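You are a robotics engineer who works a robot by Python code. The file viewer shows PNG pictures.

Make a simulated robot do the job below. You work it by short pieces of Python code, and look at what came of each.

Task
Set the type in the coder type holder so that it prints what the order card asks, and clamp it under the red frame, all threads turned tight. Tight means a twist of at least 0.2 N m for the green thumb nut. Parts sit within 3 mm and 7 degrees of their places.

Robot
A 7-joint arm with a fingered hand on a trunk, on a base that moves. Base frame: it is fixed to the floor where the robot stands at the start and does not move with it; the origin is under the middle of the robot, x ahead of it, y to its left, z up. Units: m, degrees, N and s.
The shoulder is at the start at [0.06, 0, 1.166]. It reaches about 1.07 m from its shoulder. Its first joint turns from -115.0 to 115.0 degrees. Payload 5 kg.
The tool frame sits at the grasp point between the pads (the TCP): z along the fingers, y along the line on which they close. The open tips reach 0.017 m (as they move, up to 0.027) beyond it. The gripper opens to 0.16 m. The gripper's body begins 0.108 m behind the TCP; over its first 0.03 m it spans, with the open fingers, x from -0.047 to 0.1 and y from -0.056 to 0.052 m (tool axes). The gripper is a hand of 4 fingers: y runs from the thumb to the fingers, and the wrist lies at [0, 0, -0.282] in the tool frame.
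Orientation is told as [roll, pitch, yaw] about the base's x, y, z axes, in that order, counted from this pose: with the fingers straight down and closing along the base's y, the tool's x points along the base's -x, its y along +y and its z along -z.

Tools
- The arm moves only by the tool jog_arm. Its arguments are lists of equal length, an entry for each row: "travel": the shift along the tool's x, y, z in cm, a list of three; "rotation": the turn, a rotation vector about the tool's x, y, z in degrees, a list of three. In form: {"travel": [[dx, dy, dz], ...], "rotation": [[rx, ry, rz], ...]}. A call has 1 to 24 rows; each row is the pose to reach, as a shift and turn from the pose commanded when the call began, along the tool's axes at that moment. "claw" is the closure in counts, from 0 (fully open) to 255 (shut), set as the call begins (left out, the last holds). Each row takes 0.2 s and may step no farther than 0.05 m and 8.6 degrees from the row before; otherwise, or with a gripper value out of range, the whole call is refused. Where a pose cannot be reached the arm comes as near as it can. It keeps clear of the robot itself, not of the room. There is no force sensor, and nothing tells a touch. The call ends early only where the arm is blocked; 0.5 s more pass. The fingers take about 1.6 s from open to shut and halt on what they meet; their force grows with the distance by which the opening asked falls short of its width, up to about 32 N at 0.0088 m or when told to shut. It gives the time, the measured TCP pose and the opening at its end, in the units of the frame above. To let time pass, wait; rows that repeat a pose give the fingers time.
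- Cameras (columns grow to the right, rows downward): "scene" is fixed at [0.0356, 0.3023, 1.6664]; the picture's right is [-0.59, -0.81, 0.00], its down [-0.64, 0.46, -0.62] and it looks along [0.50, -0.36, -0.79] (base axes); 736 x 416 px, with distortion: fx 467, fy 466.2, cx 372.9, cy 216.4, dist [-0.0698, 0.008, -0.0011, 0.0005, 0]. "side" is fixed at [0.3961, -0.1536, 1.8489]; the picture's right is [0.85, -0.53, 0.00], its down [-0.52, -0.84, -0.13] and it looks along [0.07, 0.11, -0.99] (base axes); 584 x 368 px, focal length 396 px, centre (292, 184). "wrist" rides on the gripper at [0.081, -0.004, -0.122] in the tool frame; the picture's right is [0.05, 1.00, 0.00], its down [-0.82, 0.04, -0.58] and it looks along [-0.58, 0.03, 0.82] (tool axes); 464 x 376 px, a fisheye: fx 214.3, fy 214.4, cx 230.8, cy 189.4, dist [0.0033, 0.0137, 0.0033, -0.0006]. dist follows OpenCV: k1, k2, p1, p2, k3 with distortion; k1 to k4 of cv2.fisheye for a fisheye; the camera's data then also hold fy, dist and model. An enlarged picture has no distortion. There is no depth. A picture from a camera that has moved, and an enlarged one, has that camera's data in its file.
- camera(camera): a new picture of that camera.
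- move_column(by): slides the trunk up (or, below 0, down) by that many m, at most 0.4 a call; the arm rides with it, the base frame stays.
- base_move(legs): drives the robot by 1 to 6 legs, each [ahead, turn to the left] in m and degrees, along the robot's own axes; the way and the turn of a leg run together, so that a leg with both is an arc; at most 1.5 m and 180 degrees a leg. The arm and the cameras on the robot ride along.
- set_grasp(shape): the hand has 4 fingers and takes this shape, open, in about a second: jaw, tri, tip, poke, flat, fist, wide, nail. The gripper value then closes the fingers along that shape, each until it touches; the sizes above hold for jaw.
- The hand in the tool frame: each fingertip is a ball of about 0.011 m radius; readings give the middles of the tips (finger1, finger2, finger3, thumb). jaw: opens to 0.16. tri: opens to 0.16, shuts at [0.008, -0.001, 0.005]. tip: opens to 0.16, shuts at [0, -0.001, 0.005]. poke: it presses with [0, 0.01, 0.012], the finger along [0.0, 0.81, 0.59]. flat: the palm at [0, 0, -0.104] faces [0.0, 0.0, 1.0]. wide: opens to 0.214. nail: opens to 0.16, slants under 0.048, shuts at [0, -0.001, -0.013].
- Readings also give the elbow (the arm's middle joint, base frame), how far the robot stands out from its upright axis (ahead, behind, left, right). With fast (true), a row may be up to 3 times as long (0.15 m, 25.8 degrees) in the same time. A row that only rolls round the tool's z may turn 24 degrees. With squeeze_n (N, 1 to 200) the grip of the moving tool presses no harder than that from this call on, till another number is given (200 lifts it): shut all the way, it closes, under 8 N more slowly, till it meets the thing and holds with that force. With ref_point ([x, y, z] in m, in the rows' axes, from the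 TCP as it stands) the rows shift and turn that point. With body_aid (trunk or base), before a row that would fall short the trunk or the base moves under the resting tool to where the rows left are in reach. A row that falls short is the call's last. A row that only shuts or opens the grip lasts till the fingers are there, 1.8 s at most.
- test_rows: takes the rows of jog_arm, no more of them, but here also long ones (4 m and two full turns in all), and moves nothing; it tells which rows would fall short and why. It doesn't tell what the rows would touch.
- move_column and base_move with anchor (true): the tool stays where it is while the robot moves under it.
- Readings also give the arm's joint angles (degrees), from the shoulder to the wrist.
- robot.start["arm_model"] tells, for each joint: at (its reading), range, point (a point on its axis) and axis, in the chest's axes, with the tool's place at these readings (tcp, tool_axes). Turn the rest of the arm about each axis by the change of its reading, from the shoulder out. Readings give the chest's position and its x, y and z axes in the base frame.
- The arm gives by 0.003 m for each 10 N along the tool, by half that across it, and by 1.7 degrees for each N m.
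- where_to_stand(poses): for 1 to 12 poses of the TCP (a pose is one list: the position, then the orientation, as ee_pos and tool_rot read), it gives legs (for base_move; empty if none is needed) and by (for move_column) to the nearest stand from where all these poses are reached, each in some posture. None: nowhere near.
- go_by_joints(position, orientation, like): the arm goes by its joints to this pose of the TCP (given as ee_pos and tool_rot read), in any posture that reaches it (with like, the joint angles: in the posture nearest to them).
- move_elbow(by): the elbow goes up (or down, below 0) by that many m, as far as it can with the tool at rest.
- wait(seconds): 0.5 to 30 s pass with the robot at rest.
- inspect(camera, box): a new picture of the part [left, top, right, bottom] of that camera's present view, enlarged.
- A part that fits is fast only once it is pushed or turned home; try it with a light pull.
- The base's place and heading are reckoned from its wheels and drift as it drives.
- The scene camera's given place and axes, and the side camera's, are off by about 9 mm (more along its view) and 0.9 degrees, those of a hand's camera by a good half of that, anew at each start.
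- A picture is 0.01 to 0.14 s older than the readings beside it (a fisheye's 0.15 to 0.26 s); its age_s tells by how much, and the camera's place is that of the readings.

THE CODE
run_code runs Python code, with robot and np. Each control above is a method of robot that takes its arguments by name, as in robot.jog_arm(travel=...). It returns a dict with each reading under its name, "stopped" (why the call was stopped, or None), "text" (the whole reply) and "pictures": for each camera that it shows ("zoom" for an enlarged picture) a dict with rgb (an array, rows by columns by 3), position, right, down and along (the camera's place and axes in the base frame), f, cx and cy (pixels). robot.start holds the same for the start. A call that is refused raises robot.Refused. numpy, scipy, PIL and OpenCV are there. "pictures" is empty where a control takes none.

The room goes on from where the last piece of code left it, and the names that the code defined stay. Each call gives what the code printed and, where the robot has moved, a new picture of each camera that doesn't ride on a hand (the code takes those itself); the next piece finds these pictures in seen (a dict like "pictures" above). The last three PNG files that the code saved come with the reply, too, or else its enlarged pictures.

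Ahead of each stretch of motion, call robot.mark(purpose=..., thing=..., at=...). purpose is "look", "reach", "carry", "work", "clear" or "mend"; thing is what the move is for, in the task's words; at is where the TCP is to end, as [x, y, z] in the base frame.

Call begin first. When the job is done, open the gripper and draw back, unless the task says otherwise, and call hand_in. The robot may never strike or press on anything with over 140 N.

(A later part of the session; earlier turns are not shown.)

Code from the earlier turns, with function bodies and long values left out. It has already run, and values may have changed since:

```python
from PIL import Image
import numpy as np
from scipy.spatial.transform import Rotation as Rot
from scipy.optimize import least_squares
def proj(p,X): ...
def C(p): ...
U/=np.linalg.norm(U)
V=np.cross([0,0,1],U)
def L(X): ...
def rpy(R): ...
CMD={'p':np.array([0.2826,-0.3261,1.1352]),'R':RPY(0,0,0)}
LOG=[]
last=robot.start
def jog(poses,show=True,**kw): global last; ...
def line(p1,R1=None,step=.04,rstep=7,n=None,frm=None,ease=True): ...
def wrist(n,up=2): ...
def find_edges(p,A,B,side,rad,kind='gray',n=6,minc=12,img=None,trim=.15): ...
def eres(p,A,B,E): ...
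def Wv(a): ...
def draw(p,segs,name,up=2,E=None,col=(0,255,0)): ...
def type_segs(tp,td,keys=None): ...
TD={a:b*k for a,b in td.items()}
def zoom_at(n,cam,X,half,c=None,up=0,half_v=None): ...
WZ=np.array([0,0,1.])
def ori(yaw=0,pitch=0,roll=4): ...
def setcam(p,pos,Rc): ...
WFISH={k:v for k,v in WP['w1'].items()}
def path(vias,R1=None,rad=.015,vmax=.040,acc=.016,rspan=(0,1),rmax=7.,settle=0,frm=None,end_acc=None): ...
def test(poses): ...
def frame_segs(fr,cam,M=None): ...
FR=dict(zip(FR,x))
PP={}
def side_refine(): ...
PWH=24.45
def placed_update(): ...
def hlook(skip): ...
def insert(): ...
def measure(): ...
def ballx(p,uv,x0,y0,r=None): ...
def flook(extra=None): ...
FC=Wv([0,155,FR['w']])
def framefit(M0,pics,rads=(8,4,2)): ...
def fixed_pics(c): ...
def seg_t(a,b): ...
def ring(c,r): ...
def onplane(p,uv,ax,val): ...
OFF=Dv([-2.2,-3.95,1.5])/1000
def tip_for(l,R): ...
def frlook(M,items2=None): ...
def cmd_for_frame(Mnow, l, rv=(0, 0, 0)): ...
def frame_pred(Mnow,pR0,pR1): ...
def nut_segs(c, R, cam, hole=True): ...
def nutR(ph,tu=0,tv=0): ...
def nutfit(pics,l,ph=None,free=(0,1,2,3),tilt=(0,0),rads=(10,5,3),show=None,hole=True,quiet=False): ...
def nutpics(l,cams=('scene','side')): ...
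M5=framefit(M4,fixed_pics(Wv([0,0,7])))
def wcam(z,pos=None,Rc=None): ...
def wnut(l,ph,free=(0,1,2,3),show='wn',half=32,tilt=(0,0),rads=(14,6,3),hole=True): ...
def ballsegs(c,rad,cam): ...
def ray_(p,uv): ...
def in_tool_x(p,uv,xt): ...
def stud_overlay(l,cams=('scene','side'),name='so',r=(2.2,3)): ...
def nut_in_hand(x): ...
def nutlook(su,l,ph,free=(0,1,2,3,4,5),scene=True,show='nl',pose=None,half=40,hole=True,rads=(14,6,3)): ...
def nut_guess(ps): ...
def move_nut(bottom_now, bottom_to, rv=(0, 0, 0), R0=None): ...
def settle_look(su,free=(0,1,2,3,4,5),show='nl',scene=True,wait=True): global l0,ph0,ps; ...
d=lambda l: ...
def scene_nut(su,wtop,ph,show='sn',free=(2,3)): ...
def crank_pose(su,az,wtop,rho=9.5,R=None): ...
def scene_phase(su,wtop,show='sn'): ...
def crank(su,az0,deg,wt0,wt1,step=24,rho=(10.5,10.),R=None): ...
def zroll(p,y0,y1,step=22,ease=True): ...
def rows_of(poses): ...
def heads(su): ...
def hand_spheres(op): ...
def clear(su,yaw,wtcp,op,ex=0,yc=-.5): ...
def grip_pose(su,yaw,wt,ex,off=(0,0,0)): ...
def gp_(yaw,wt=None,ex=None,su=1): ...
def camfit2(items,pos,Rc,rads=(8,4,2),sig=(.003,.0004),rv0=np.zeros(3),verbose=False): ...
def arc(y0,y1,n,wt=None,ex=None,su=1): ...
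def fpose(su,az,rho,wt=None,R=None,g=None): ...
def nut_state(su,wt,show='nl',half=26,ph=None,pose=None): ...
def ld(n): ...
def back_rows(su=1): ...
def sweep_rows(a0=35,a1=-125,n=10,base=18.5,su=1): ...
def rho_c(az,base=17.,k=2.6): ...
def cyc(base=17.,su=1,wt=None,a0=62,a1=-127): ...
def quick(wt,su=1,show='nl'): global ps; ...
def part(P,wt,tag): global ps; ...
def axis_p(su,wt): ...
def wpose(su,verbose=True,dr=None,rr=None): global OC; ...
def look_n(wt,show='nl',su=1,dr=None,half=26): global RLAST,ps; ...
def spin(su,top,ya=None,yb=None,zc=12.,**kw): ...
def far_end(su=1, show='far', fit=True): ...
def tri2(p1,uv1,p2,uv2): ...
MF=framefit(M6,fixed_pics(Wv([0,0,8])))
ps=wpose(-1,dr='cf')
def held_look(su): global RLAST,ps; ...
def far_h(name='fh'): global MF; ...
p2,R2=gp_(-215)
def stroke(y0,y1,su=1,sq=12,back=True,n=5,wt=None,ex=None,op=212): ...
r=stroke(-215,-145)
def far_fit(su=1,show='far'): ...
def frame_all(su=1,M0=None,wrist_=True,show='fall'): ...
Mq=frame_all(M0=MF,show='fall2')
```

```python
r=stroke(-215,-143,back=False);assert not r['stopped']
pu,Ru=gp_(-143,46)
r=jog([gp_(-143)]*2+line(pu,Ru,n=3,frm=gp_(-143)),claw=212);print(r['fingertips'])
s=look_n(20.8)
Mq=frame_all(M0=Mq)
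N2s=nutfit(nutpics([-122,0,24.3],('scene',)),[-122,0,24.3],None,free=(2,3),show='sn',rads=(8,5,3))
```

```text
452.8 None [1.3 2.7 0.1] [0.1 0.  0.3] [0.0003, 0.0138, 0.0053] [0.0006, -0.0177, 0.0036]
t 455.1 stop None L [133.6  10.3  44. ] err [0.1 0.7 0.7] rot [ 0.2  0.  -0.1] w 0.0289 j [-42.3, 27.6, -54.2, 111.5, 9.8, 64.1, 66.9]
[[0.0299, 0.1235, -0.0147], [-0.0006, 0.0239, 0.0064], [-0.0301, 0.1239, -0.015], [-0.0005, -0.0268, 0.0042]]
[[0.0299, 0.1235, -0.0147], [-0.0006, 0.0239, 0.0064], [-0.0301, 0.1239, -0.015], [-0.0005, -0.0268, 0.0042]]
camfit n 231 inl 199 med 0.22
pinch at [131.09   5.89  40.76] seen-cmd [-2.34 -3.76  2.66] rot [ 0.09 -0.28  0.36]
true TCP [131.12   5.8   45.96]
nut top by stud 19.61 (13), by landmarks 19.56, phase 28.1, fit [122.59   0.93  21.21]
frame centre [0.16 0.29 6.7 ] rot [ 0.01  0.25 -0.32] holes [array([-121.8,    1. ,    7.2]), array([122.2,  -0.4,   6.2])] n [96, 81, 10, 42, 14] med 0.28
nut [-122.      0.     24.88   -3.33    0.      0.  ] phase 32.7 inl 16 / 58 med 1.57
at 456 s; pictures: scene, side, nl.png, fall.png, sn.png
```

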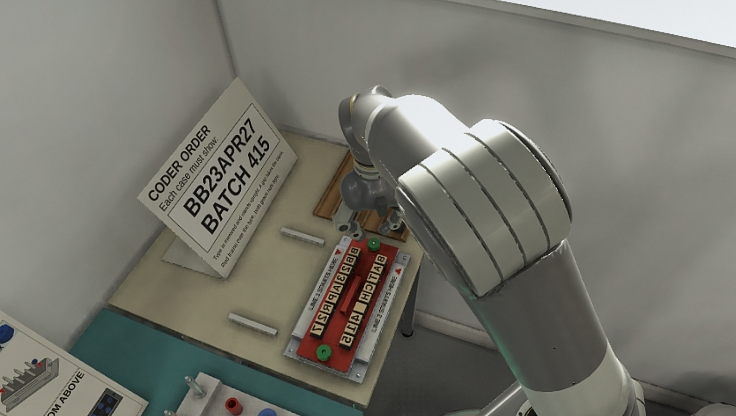

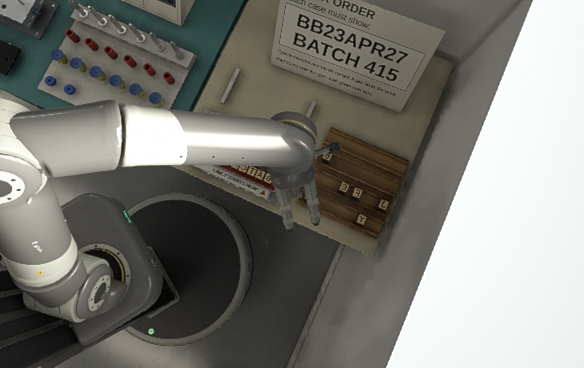

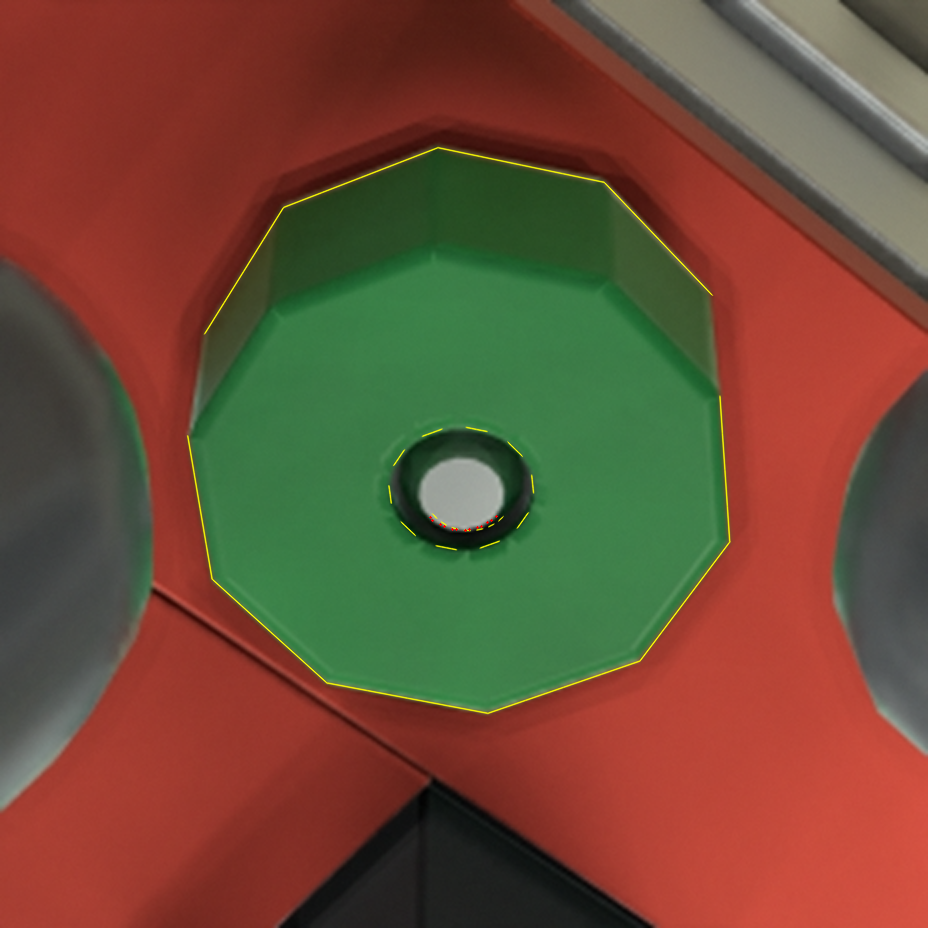

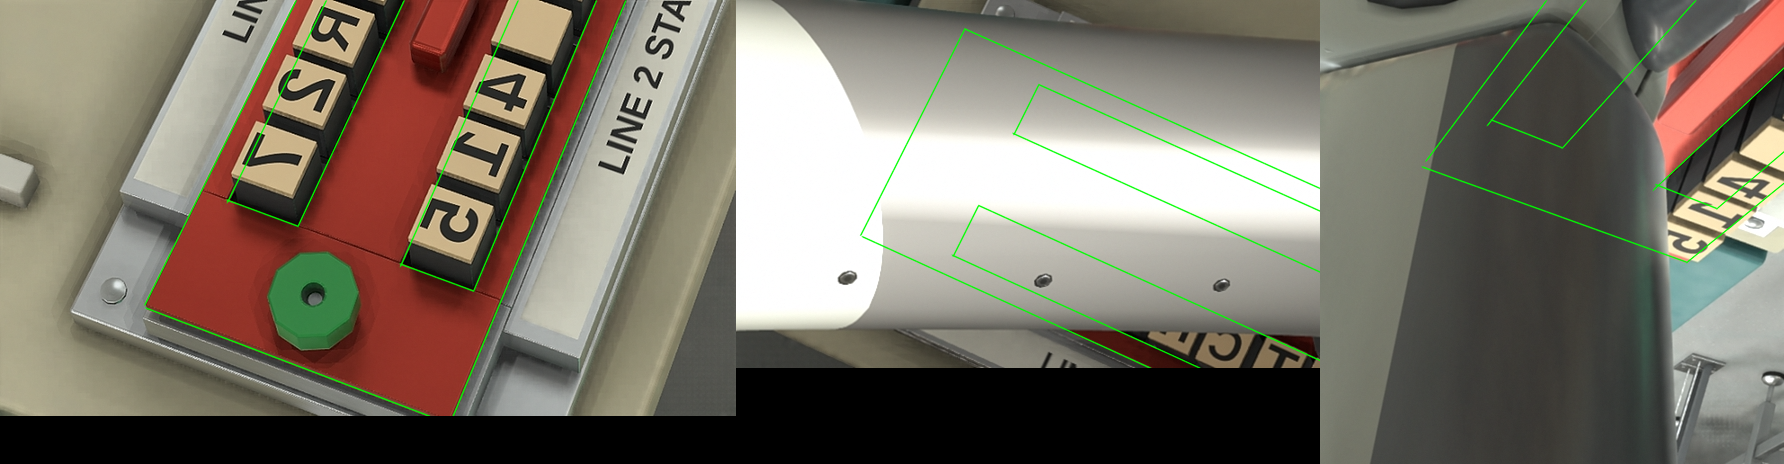

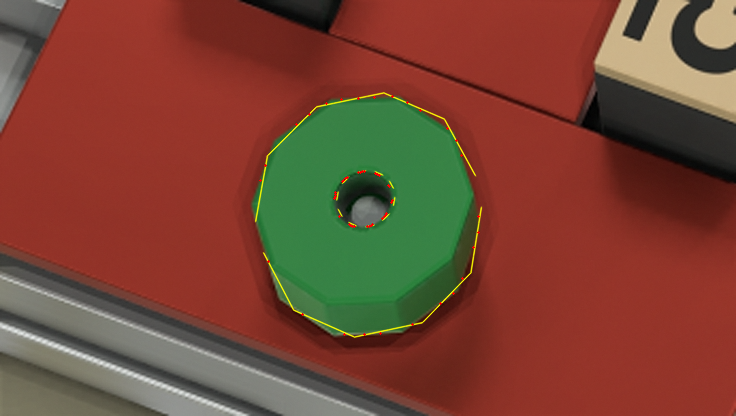

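```python
MF=Mq
N2s=nutfit(nutpics([-122,0,24.3],('scene',)),[-122,0,24.3],20,free=(0,1,3,4,5),show='sn',rads=(8,5,3))
OC=np.array([-1.3,-.3,-.3]);YA,YB=126,-114
hv=axis_p(-1,49);p0=CMD['p'].copy()
pts=path([p0+(hv-p0)*.1+WZ*.005,p0+(hv-p0)*.9+WZ*.003,hv],CMD['R'],rad=.02,vmax=.022,acc=.01)
n=len(pts);t=np.arange(1,n+1)/n;t=.6*t+.4*(3*t*t-2*t**3)
P2=[(p,ori(-143+(YA+143)*a,0,0)) for (p,_),a in zip(pts,t)];print(n,np.diff(np.r_[0,t]).max()*(YA+143))
print(test(P2));print(test(P2[2::3]+[P2[-1]]+zroll(hv,YA,YB,step=24.01)))
print(min(L(p+OFF)[2] for p,R in P2))
```

```text
nut [-122.01    0.42   24.3    22.7    -0.3     0.5 ] phase 22.7 inl 74 / 80 med 0.16
15 21.50405925925928
every row is in reach
every row is in reach
45.78980478024231
at 456 s; pictures: scene, side, sn.png
```

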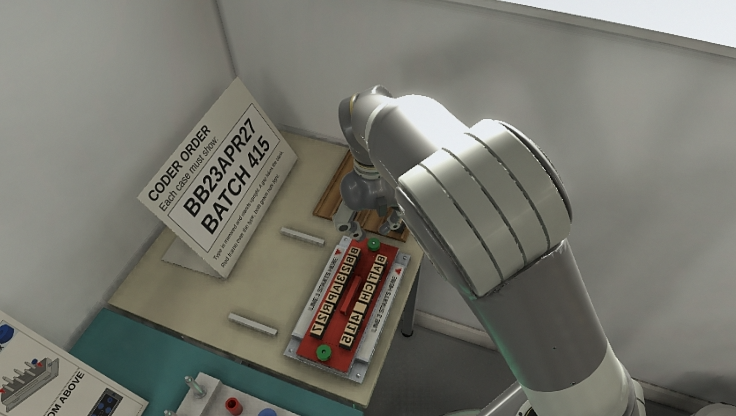

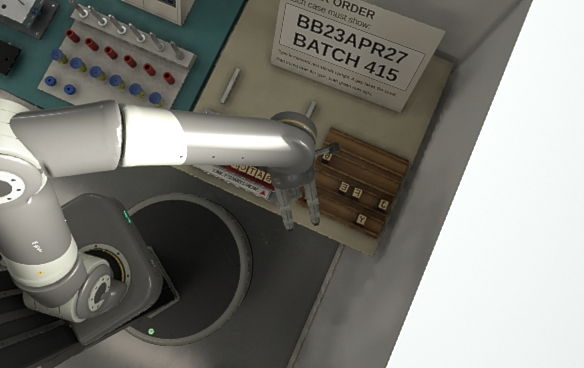

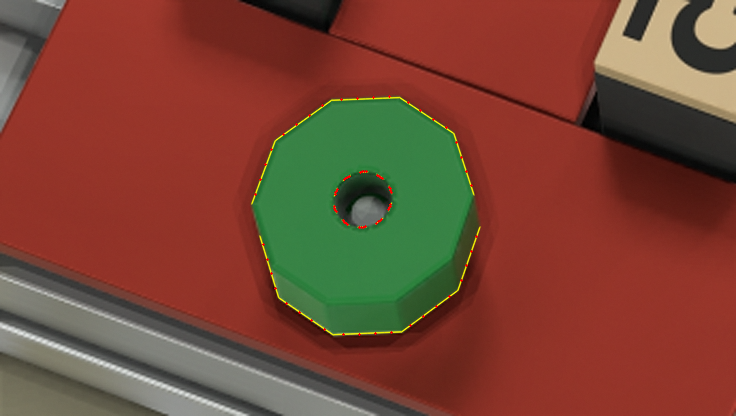

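```python
pts=path([p0+(hv-p0)*.08+WZ*.010,p0+(hv-p0)*.92+WZ*.007,hv],CMD['R'],rad=.02,vmax=.022,acc=.01)
n=len(pts);t=np.arange(1,n+1)/n;t=.6*t+.4*(3*t*t-2*t**3)
P2=[(p,ori(-143+(YA+143)*a,0,0)) for (p,_),a in zip(pts,t)]
assert 'every row' in str(test(P2) or 'every row')
robot.mark(purpose='reach',thing='green thumb nut',at=list(axis_p(-1,41).round(4)))
r=jog(P2,claw=250,fast=True);print(r['fingertips'],r['elbow'])
s=look_n(24.3,su=-1,dr='cf')
```

```text
t 459.2 stop None L [-120.7    2.9   46.9] err [ 0.4 -0.8 -0.3] rot [-0.2  0.2  0. ] w 0.0037 j [-33.2, 5.8, -3.9, 128.2, -14.1, 53.8, -144.8]
[[0.029, 0.1251, -0.015], [0.0003, 0.0121, 0.0059], [-0.0301, 0.1245, -0.0145], [0.0, -0.0144, 0.0037]] [0.0587, 0.0394, 1.4592]
[[0.029, 0.1251, -0.015], [0.0003, 0.0121, 0.0059], [-0.0301, 0.1245, -0.0145], [0.0, -0.0144, 0.0037]]
camfit n 293 inl 227 med 0.19
pinch at [-122.82    0.23   43.85] seen-cmd [-1.8  -3.48  1.85] rot [ 0.05 -0.25  0.05]
true TCP [-122.92    0.16   49.05]
nut top by stud 24.31 (14), by landmarks 24.52, phase 23.6, fit [-121.96    0.26   24.2 ]
at 460 s; pictures: scene, side, cf.png, nl.png
```

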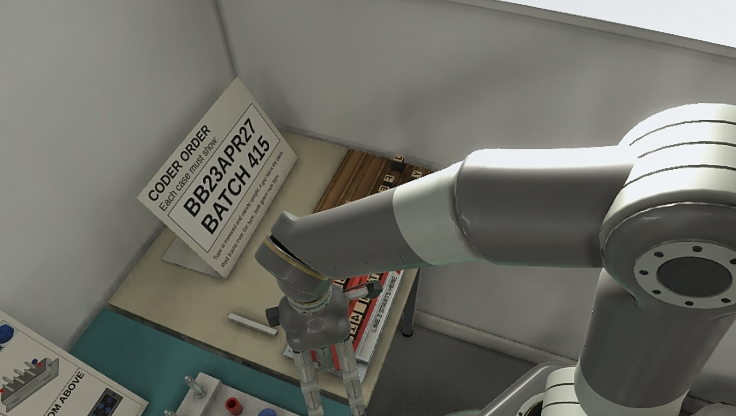

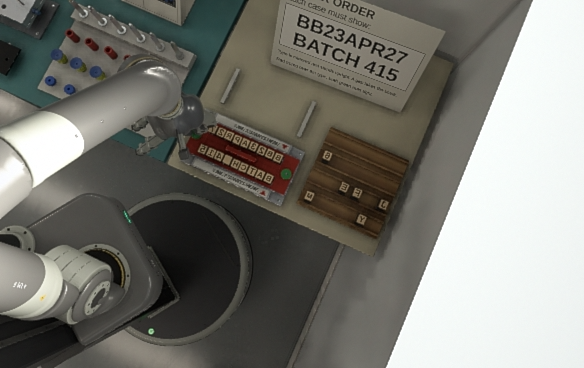

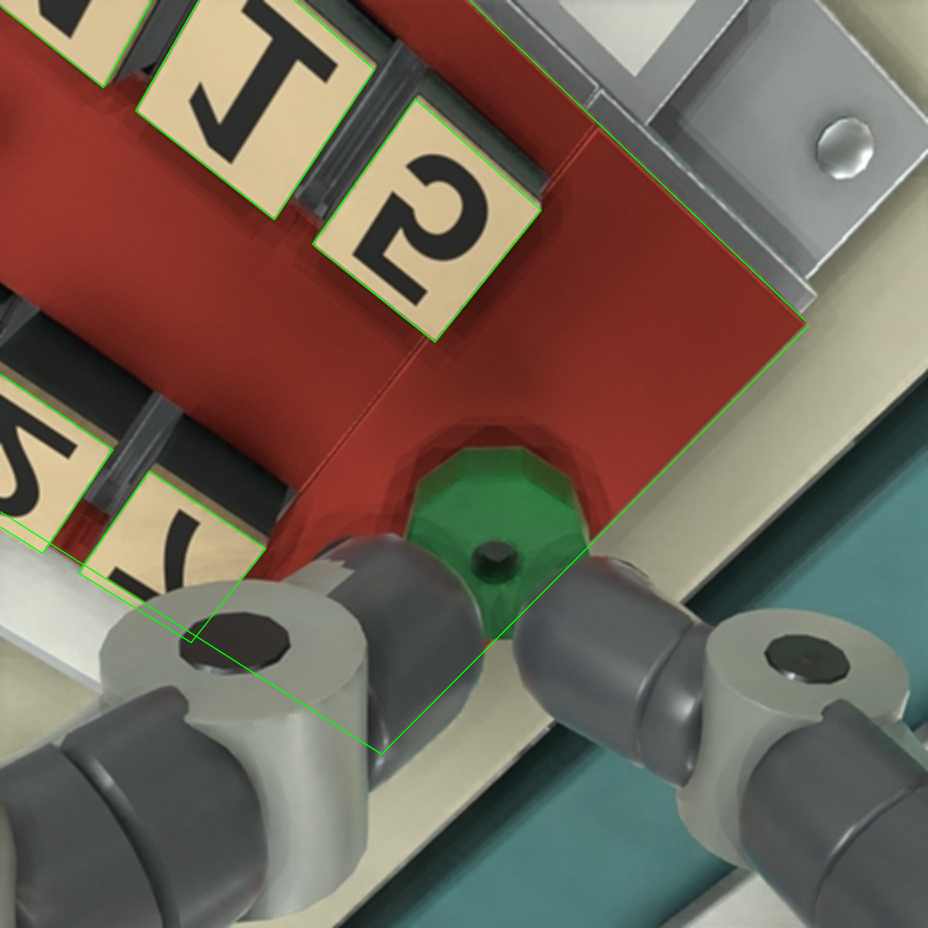

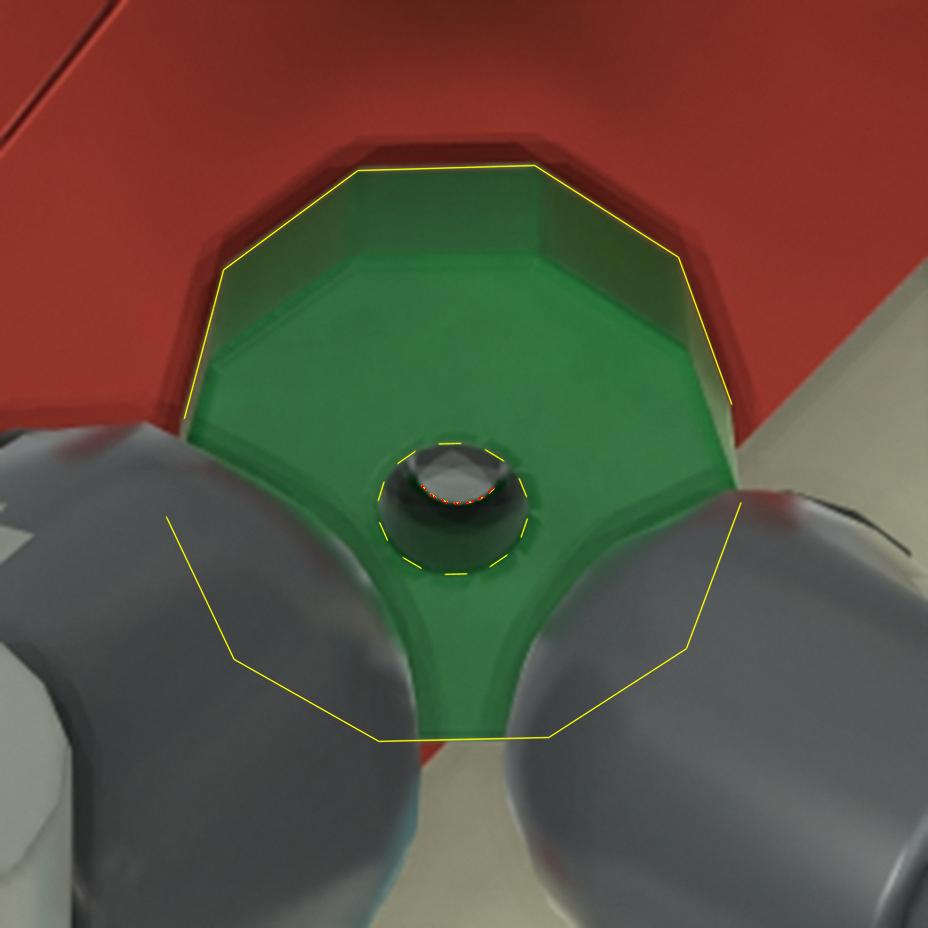

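```python
OC=np.array([-.9,-.2,-.3]);RA=ori(YA,0,0)
robot.mark(purpose='work',thing='green thumb nut',at=list(axis_p(-1,37).round(4)))
pd=axis_p(-1,24.3+12.7)
r=jog([(axis_p(-1,44),RA),(axis_p(-1,39),RA),(pd,RA)]+zroll(pd,YA,YB,step=24.01));print(r['fingertips'],r['elbow'])
s=look_n(23.7,su=-1)
```

```text
t 463.0 stop None L [-118.8    5.4   41.4] err [1.9 1.7 6.2] rot [ 0.1  0.4 -0.4] w 0.0029 j [-59.1, 7.7, -31.6, 128.5, -8.3, 52.1, 90.8]
[[0.029, 0.1251, -0.015], [0.0004, 0.012, 0.0072], [-0.0301, 0.1245, -0.0145], [0.0, -0.0144, 0.0037]] [0.0522, 0.0666, 1.4574]
[[0.029, 0.1251, -0.015], [-0.0001, 0.0121, 0.0067], [-0.0301, 0.1245, -0.0145], [0.0, -0.0144, 0.0037]]
camfit n 274 inl 250 med 0.19
pinch at [-122.47    1.6    36.68] seen-cmd [-1.67 -2.19  6.68] rot [ 0.13 -0.36 -0.21]
true TCP [-122.41    1.55   41.88]
nut top by stud 23.27 (14), by landmarks 23.58, phase 12.8, fit [-121.86    0.69   24.75]
at 463 s; pictures: scene, side, nl.png
```

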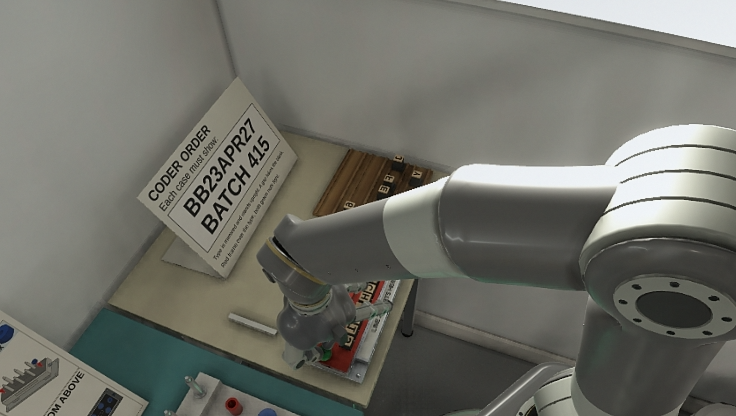

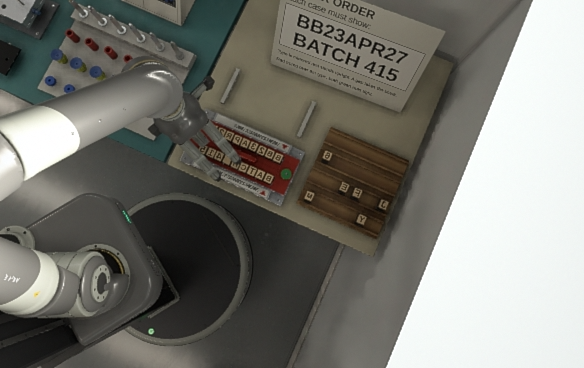

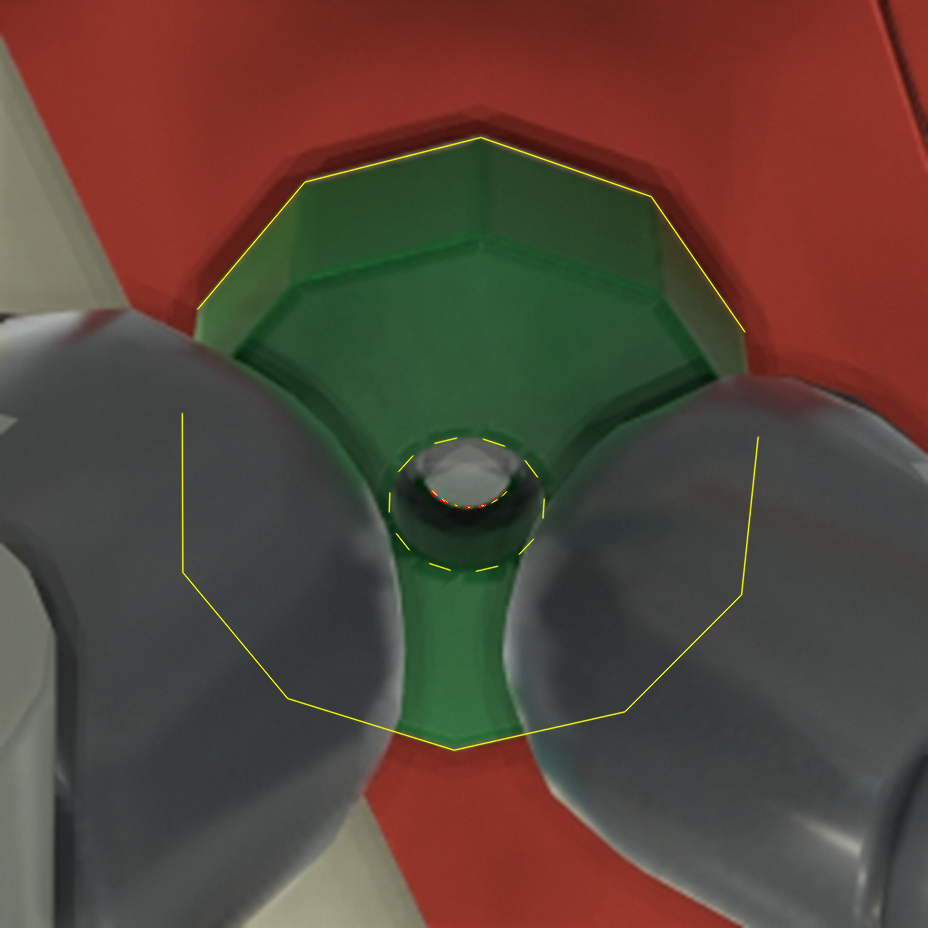

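```python
top=23.35
for i in range(4):
    ok=spin(-1,top,zc=13.2);top-=.62
    if not ok: break
s=look_n(top+.3,su=-1)
```

```text
469.1 None [0.6 2.3 4.8] spare 0.1245 [-0.0001, 0.0121, 0.0067] [0.0, -0.0144, 0.0037] [-63.3, 8.2, -36.1, 128.4, -6.9, 52.4, 88.9]
474.8 None [0.5 2.2 4.6] spare 0.1245 [-0.0001, 0.0121, 0.0067] [0.0, -0.0144, 0.0037] [-67.9, 9.0, -40.9, 128.4, -6.1, 52.5, 88.2]
480.5 None [0.3 2.4 4.8] spare 0.1245 [-0.0001, 0.0121, 0.0067] [0.0, -0.0144, 0.0037] [-70.6, 9.5, -44.0, 128.5, -4.6, 52.3, 86.8]
486.2 None [1.1 1.7 5. ] spare 0.1245 [-0.0001, 0.0121, 0.0067] [0.0, -0.0144, 0.0037] [-76.3, 10.9, -50.3, 128.4, -2.4, 52.7, 84.4]
[[0.029, 0.1251, -0.015], [-0.0001, 0.0121, 0.0067], [-0.0301, 0.1245, -0.0145], [0.0, -0.0144, 0.0037]]
camfit n 272 inl 220 med 0.2
pinch at [-122.45    1.29   34.23] seen-cmd [-1.66 -2.5   6.84] rot [ 0.07 -0.29  0.37]
true TCP [-122.38    1.25   39.43]
nut top by stud 20.74 (13), by landmarks 21.86, phase 14.6, fit [-121.95    0.13   22.09]
at 487 s; pictures: scene, side, nl.png
```

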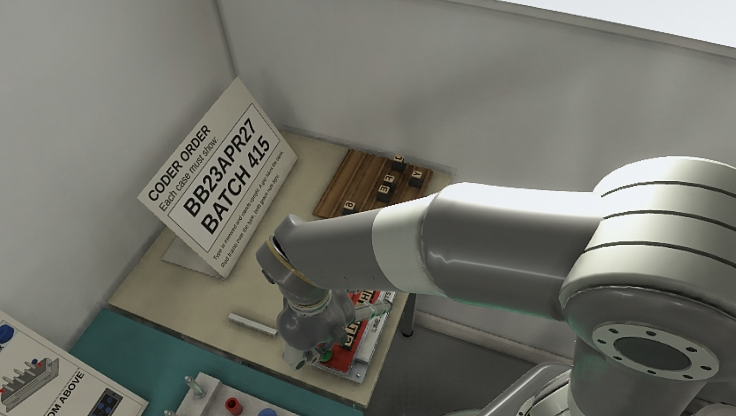

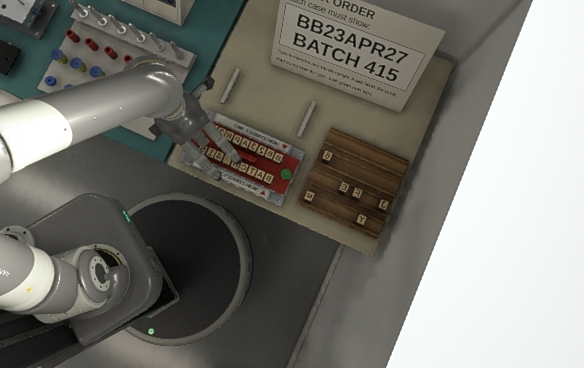

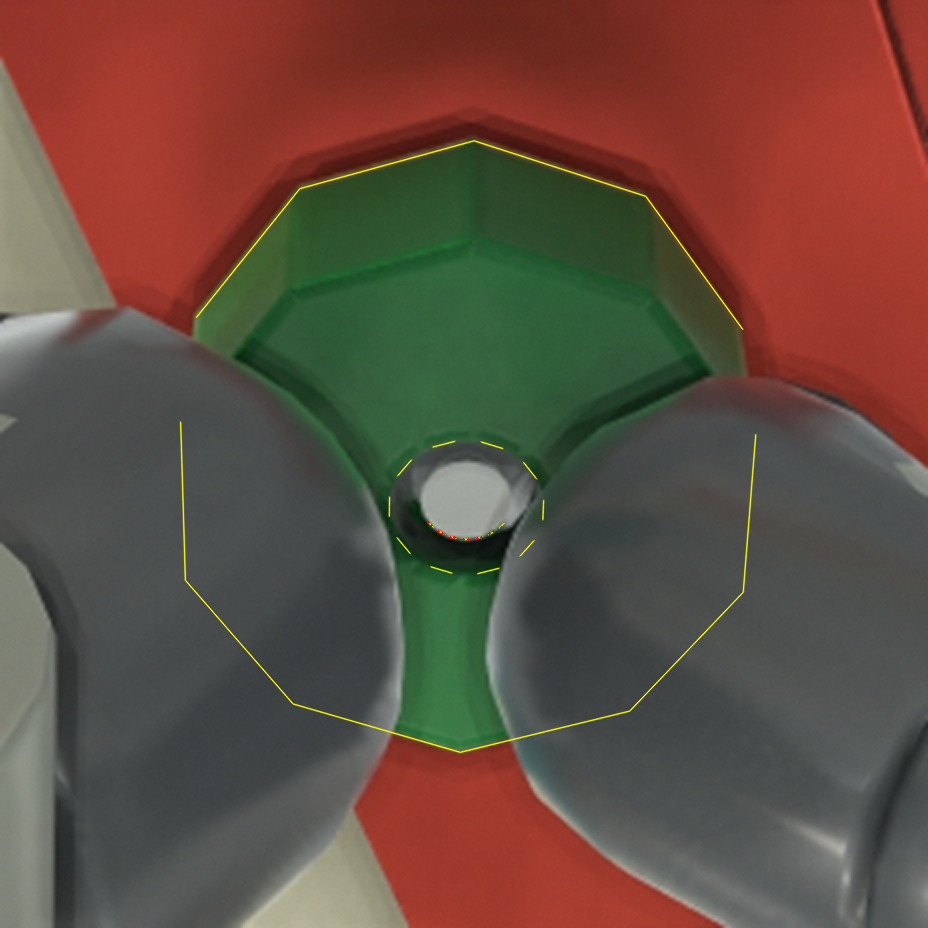

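```python
ok=spin(-1,20.75,zc=13.2);s=look_n(20.6,su=-1,show='nl0')
if ok and s[0]>19.85:
    ok=spin(-1,s[0],zc=13.2);s=look_n(20.1,su=-1)
```

```text
492.6 None [1.1 3.7 4.7] spare 0.1245 [-0.0001, 0.0121, 0.0067] [0.0, -0.0144, 0.0037] [-78.6, 11.4, -53.0, 128.4, -1.1, 52.7, 83.3]
[[0.029, 0.1251, -0.015], [-0.0001, 0.0121, 0.0067], [-0.0301, 0.1245, -0.0145], [0.0, -0.0144, 0.0037]]
camfit n 266 inl 198 med 0.21
pinch at [-122.94    2.44   33.68] seen-cmd [-2.15 -1.35  7.03] rot [ 0.09 -0.22  0.38]
true TCP [-122.87    2.39   38.88]
nut top by stud 22.55 (5), by landmarks 21.51, phase 30.0, fit [-122.46   -0.97   19.75]
498.7 None [1.5 1.6 4.4] spare 0.1245 [0.0003, 0.0126, 0.0057] [0.0, -0.0144, 0.0037] [-86.1, 13.4, -61.4, 128.8, 2.2, 53.1, 79.9]
[[0.029, 0.1251, -0.015], [-0.0003, 0.0114, 0.0066], [-0.0301, 0.1245, -0.0145], [0.0, -0.0144, 0.0037]]
camfit n 263 inl 205 med 0.17
pinch at [-122.71    0.92   33.76] seen-cmd [-1.92 -2.87  5.31] rot [ 0.09 -0.26  0.52]
true TCP [-122.64    0.87   38.96]
nut top by stud 20.13 (14), by landmarks 21.60, phase 25.5, fit [-122.14   -0.28   21.08]
at 499 s; pictures: scene, side, nl0.png, nl.png
```

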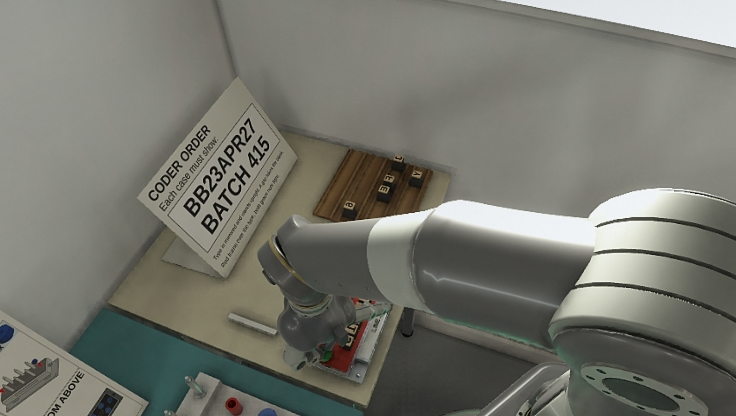

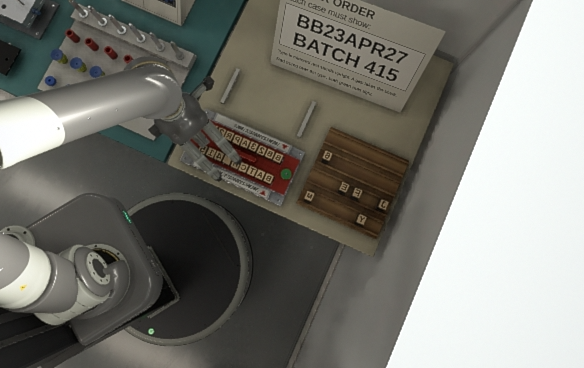

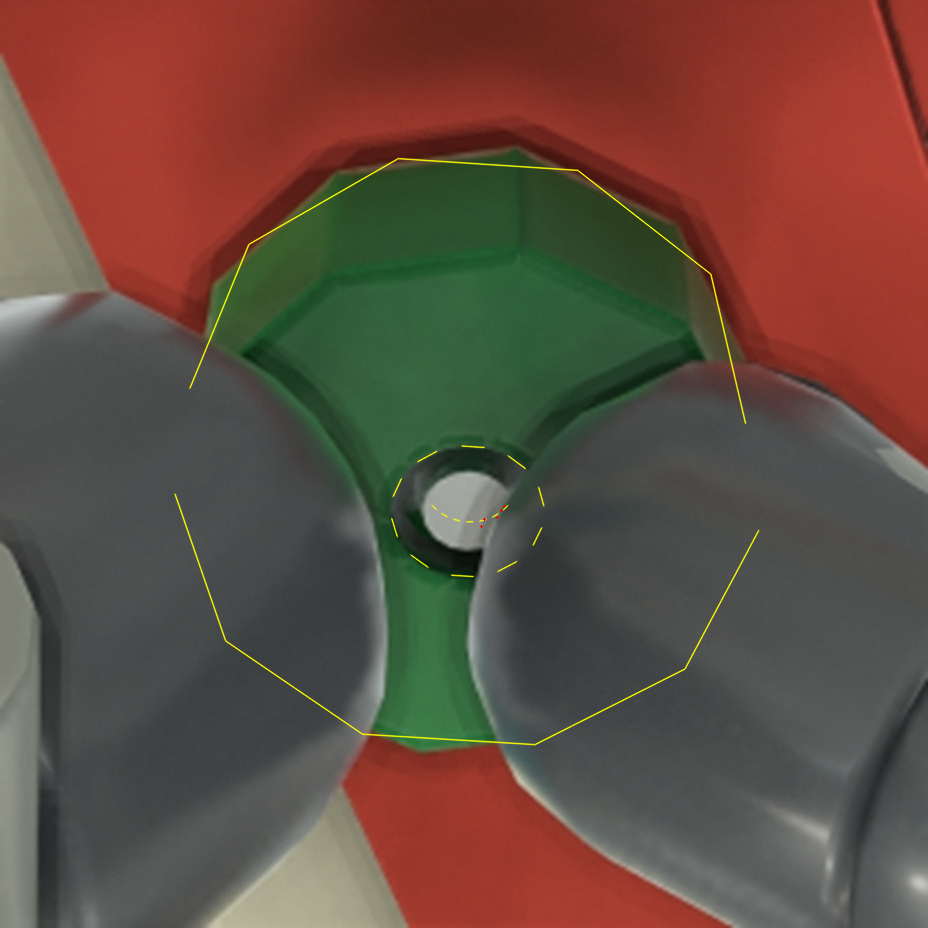

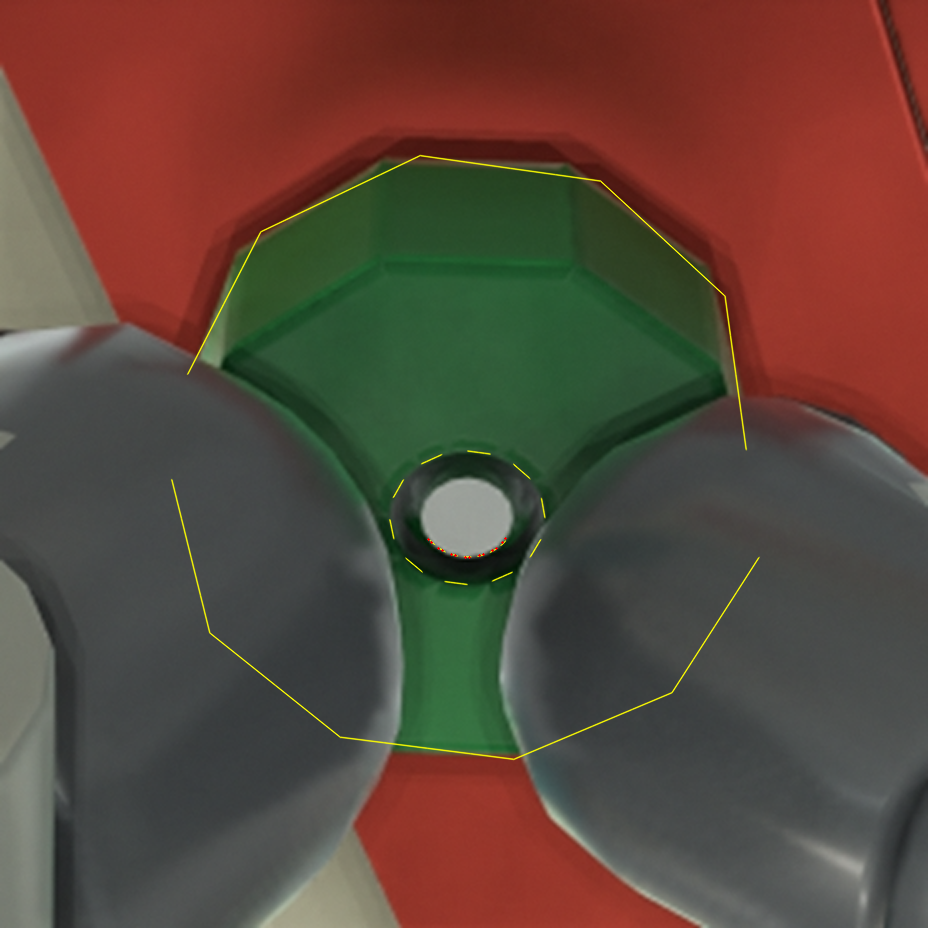

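```python
zoom_at('a1','scene',Wv([0,0,10]),75,half_v=70,up=2)
zoom_at('a2','side',Wv([0,0,10]),75,half_v=60,up=2)
wrist('a3')
```

```text
at 499 s; pictures: a1.png, a2.png, a3.png
```

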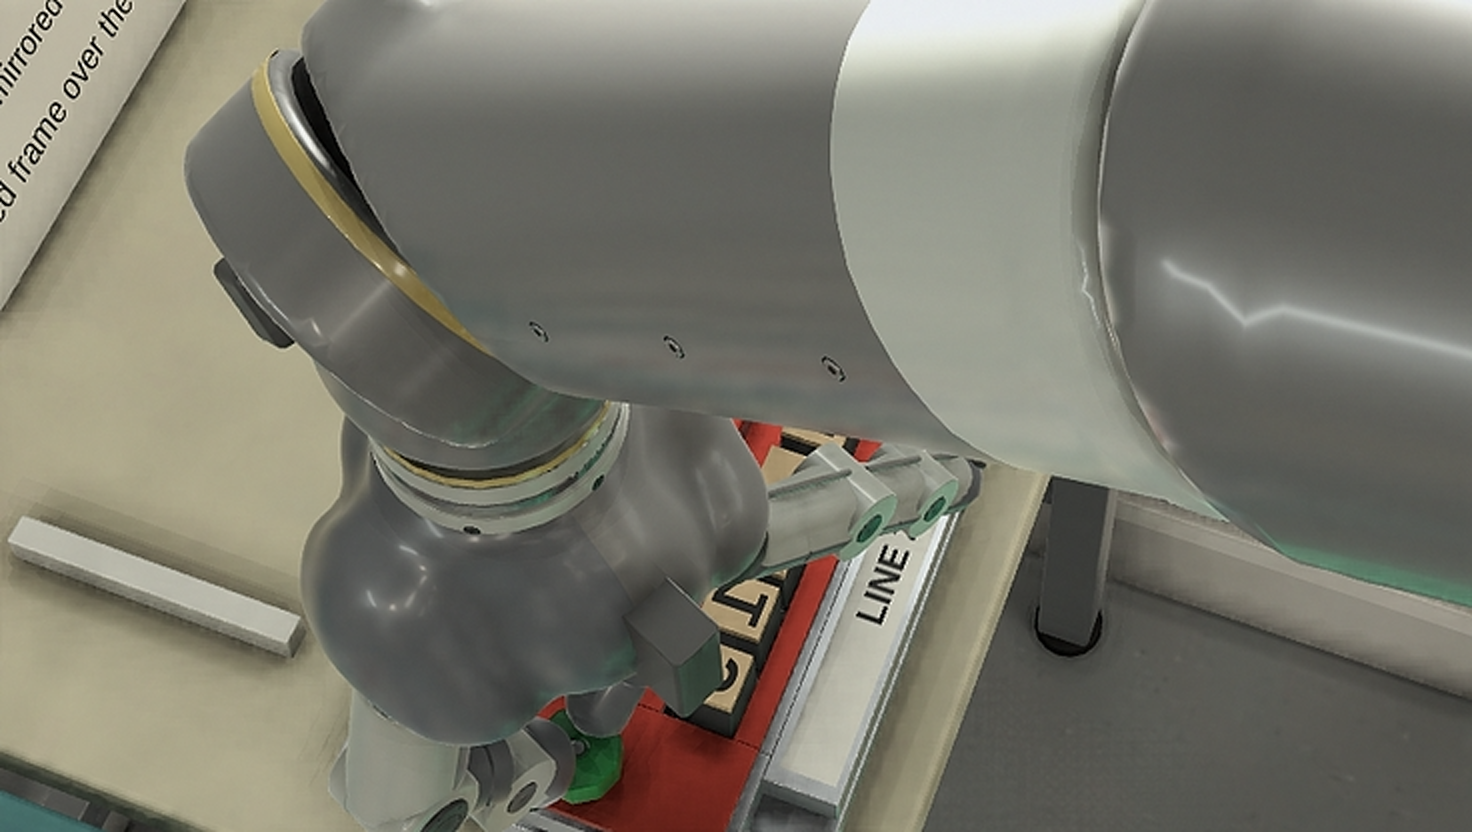

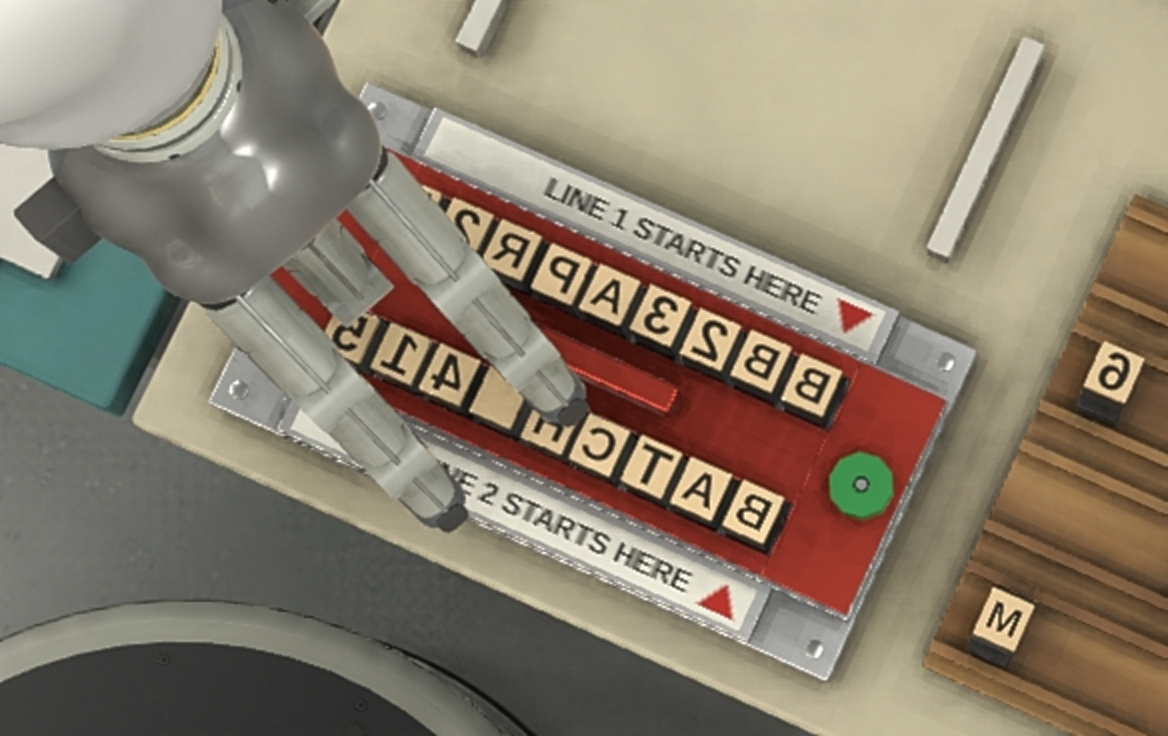

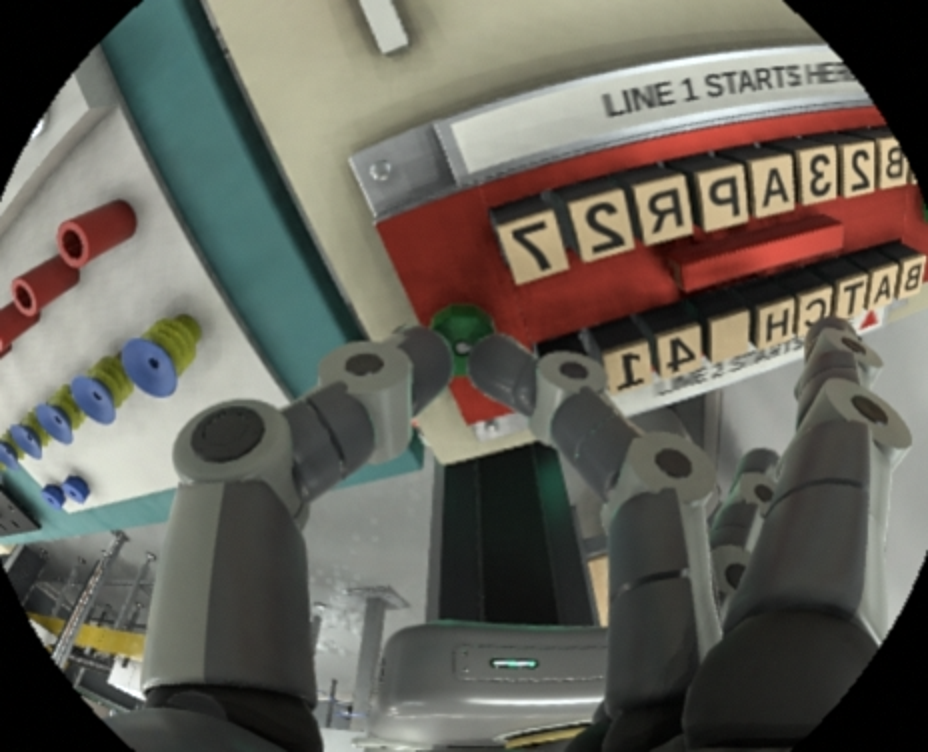

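```python
for ex in (6,8,10):
    print(ex,[(y,round(clear(-1,y,25.6,27,ex),1),round(clear(-1,y,25.6,18,ex),1)) for y in (45,36,24,12,0,-12,-24,-36,-45)])
print(L(CMD['p']+OFF), L(axis_p(-1,41)+OFF), L(gp_(36,su=-1)[0]+OFF), OFF, L(last['ee_pos']))
for k in range(len(LOG)-40,len(LOG)):
    p,R_,r=LOG[k]
    print(k,r['clock'],L(p).round(1),(L(r['ee_pos'])-L(p)).round(1),(np.array(r['tool_rot'])-rpy(R_)).round(1),r['gripper_width'],r['joint angles'][0],r['joint angles'][6])
```

```text
6 [(45, np.float64(-4.0), np.float64(-1.2)), (36, np.float64(-0.1), np.float64(2.2)), (24, np.float64(5.6), np.float64(7.3)), (12, np.float64(11.2), np.float64(11.8)), (0, np.float64(17.6), np.float64(17.6)), (-12, np.float64(10.7), np.float64(11.3)), (-24, np.float64(3.4), np.float64(4.2)), (-36, np.float64(0.2), np.float64(2.3)), (-45, np.float64(-3.7), np.float64(-1.3))]
8 [(45, np.float64(-2.6), np.float64(0.1)), (36, np.float64(1.4), np.float64(3.8)), (24, np.float64(7.4), np.float64(8.9)), (12, np.float64(12.8), np.float64(13.4)), (0, np.float64(19.4), np.float64(19.4)), (-12, np.float64(12.7), np.float64(13.2)), (-24, np.float64(4.9), np.float64(5.2)), (-36, np.float64(1.7), np.float64(2.3)), (-45, np.float64(-2.6), np.float64(-0.0))]
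10 [(45, np.float64(-1.3), np.float64(1.4)), (36, np.float64(2.9), np.float64(5.3)), (24, np.float64(9.1), np.float64(9.9)), (12, np.float64(14.5), np.float64(14.9)), (0, np.float64(21.3), np.float64(21.3)), (-12, np.float64(14.7), np.float64(15.1)), (-24, np.float64(6.6), np.float64(6.6)), (-36, np.float64(2.3), np.float64(2.5)), (-45, np.float64(-1.3), np.float64(1.1))]
[-122.9      -0.2      35.1511] [-122.9   -0.2   40.7] [-131.2841   -5.6733   25.3   ] [-0.0045 -0.0004  0.0015] [-119.1715    5.3218   38.0313]
129 358.6 [117.1  31.3  23.6] [-0.3 -2.3  1. ] [ 0.3 -0.1 -0.1] 0.0626 -53.7 93.6
130 360.4 [120.5  15.5  44.3] [0.1 0.3 2.4] [0.1 0.1 0. ] 0.0587 -55.0 93.2
131 363.7 [125.2   4.   43.3] [ 0.9 -0.2  2.2] [0.1 0.2 0.2] 0.004 -4.2 -161.6
132 364.9 [124.4   4.2  32.4] [-1.3 -0.3  5.4] [ 0.1 -0.1 -0.1] 0.0049 -4.3 -160.8
133 368.7 [124.4   4.2  31.8] [1.7 0.6 7.1] [ 0.1  0.1 -0.1] 0.003 -52.0 69.6
134 374.6 [124.4   4.2  31.3] [1.7 0.3 6.1] [0.2 0.  0.1] 0.004 -52.3 68.4
135 380.0 [124.4   4.2  30.6] [ 2.  -0.2  4.5] [0.1 0.2 0. ] 0.0039 -53.4 66.8
136 385.4 [124.4   4.2  30. ] [2.2 1.5 6.3] [0.  0.4 0.2] 0.0041 -53.8 65.8
137 391.1 [124.4   4.2  28.7] [2.1 1.9 7.3] [0.3 0.2 0.3] 0.0042 -54.6 63.9
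138 396.5 [124.4   4.2  28.1] [1.7 0.6 7.1] [0.  0.5 0.4] 0.0051 -55.0 62.7
139 401.9 [124.4   4.2  27.5] [4. 1. 9.] [-0.1  0.4  0.4] 0.0027 -55.0 61.9
140 403.8 [124.4   4.2  30.2] [3.  0.2 6.9] [0.3 0.6 0.3] 0.0019 -57.4 79.6
141 405.2 [124.4   4.2  39.4] [ 0.  -0.1  2.1] [0.2 0.3 0. ] 0.0023 -57.8 80.0
142 410.1 [124.4   4.2  40.4] [-0.6  0.5  2.4] [-0.1  0.1  0.1] 0.0024 -9.1 -162.9
143 411.3 [124.4   4.2  55.4] [ 0.1 -0.5  0.7] [0.  0.2 0.1] 0.0024 -9.1 -163.1
144 415.9 [312.7 216.6  15.5] [-0.9 -1.9  1.2] [0.1 0.1 0.2] 0.0352 -0.3 -164.4
145 418.3 [312.8 216.9 -20.7] [0.4 0.  0.9] [0.1 0.  0.2] 0.0351 -0.2 -162.2
146 419.8 [312.8 216.9 -20.7] [-0.   1.3  2.4] [0.2 0.  0.2] 0.0211 -0.2 -162.3
147 421.3 [312.8 216.9  16.3] [-0.4  0.3  1.4] [0.1 0.  0.2] 0.0194 -0.1 -164.3
148 425.6 [-120.4    5.    25.1] [1.7 1.1 0.9] [-0.4 -0.2 -0. ] 0.0193 -57.3 -38.9
149 427.2 [-121.6    5.2   19.9] [-0.3 -0.8  1.4] [-0.3  0.1  0.2] 0.0192 -57.1 -38.9
150 428.9 [-121.6    4.6   11.1] [0.6 0.  3.1] [-0.5 -0.1  0.2] 0.0192 -56.8 -39.1
151 430.8 [-121.1    5.4   10.7] [ 0.1 -0.2  2.6] [-0.2 -0.1  0.1] 0.0188 -62.3 -14.9
152 434.0 [-119.8    4.    56.5] [1.  1.4 1.6] [-0.3  0.   0. ] 0.0373 -64.4 -10.5
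153 438.2 [133.1  -2.2  41.3] [0.1 1.1 2. ] [ 0.1 -0.1 -0.2] 0.0276 -54.0 121.1
154 439.9 [133.1  -2.2  22.9] [0.1 1.2 0.3] [ 0.1 -0.1  0. ] 0.028 -52.8 120.3
155 442.4 [133.7   9.3  22.9] [1.1 1.8 1.8] [ 0.1  0.1 -0.2] 0.0156 -41.5 67.5
156 444.9 [133.1  -2.2  22.9] [-0.9 -0.3  1.3] [ 0.1 -0.1 -0.4] 0.0265 -53.1 120.3
157 447.4 [133.7   9.3  22.9] [2.4 2.  1.9] [ 0.2  0.4 -0.3] 0.0143 -41.9 67.4
158 449.7 [133.1  -2.2  22.9] [0.2 0.2 2.8] [ 0.   0.  -0.4] 0.0272 -52.8 120.9
159 452.8 [133.5   9.6  22.9] [1.3 2.7 0.1] [0.1 0.  0.3] 0.0122 -40.7 65.6
160 455.1 [133.5   9.6  43.3] [0.1 0.7 0.7] [ 0.2  0.  -0.1] 0.0289 -42.3 66.9
161 459.2 [-121.1    3.7   47.2] [ 0.4 -0.8 -0.3] [-0.2  0.2  0. ] 0.0037 -33.2 -144.8
162 463.0 [-120.7    3.7   35.2] [1.9 1.7 6.2] [ 0.1  0.4 -0.4] 0.0029 -59.1 90.8
163 469.1 [-120.7    3.7   34.5] [0.6 2.3 4.8] [-0.1  0.2  0.3] 0.0036 -63.3 88.9
164 474.8 [-120.7    3.7   33.8] [0.5 2.2 4.6] [0.4 0.2 0.2] 0.005 -67.9 88.2
165 480.5 [-120.7    3.7   33.2] [0.3 2.4 4.8] [0.  0.2 0.1] 0.005 -70.6 86.8
166 486.2 [-120.7    3.7   32.6] [1.1 1.7 5. ] [ 0.2 -0.1  0.2] 0.0037 -76.3 84.4
167 492.6 [-120.7    3.7   31.9] [1.1 3.7 4.7] [0.  0.2 0.1] 0.0042 -78.6 83.3
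168 498.7 [-120.7    3.7   33.7] [1.5 1.6 4.4] [0.1 0.3 0.2] 0.005 -86.1 79.9
at 499 s; pictures: none, as the robot has not moved
```

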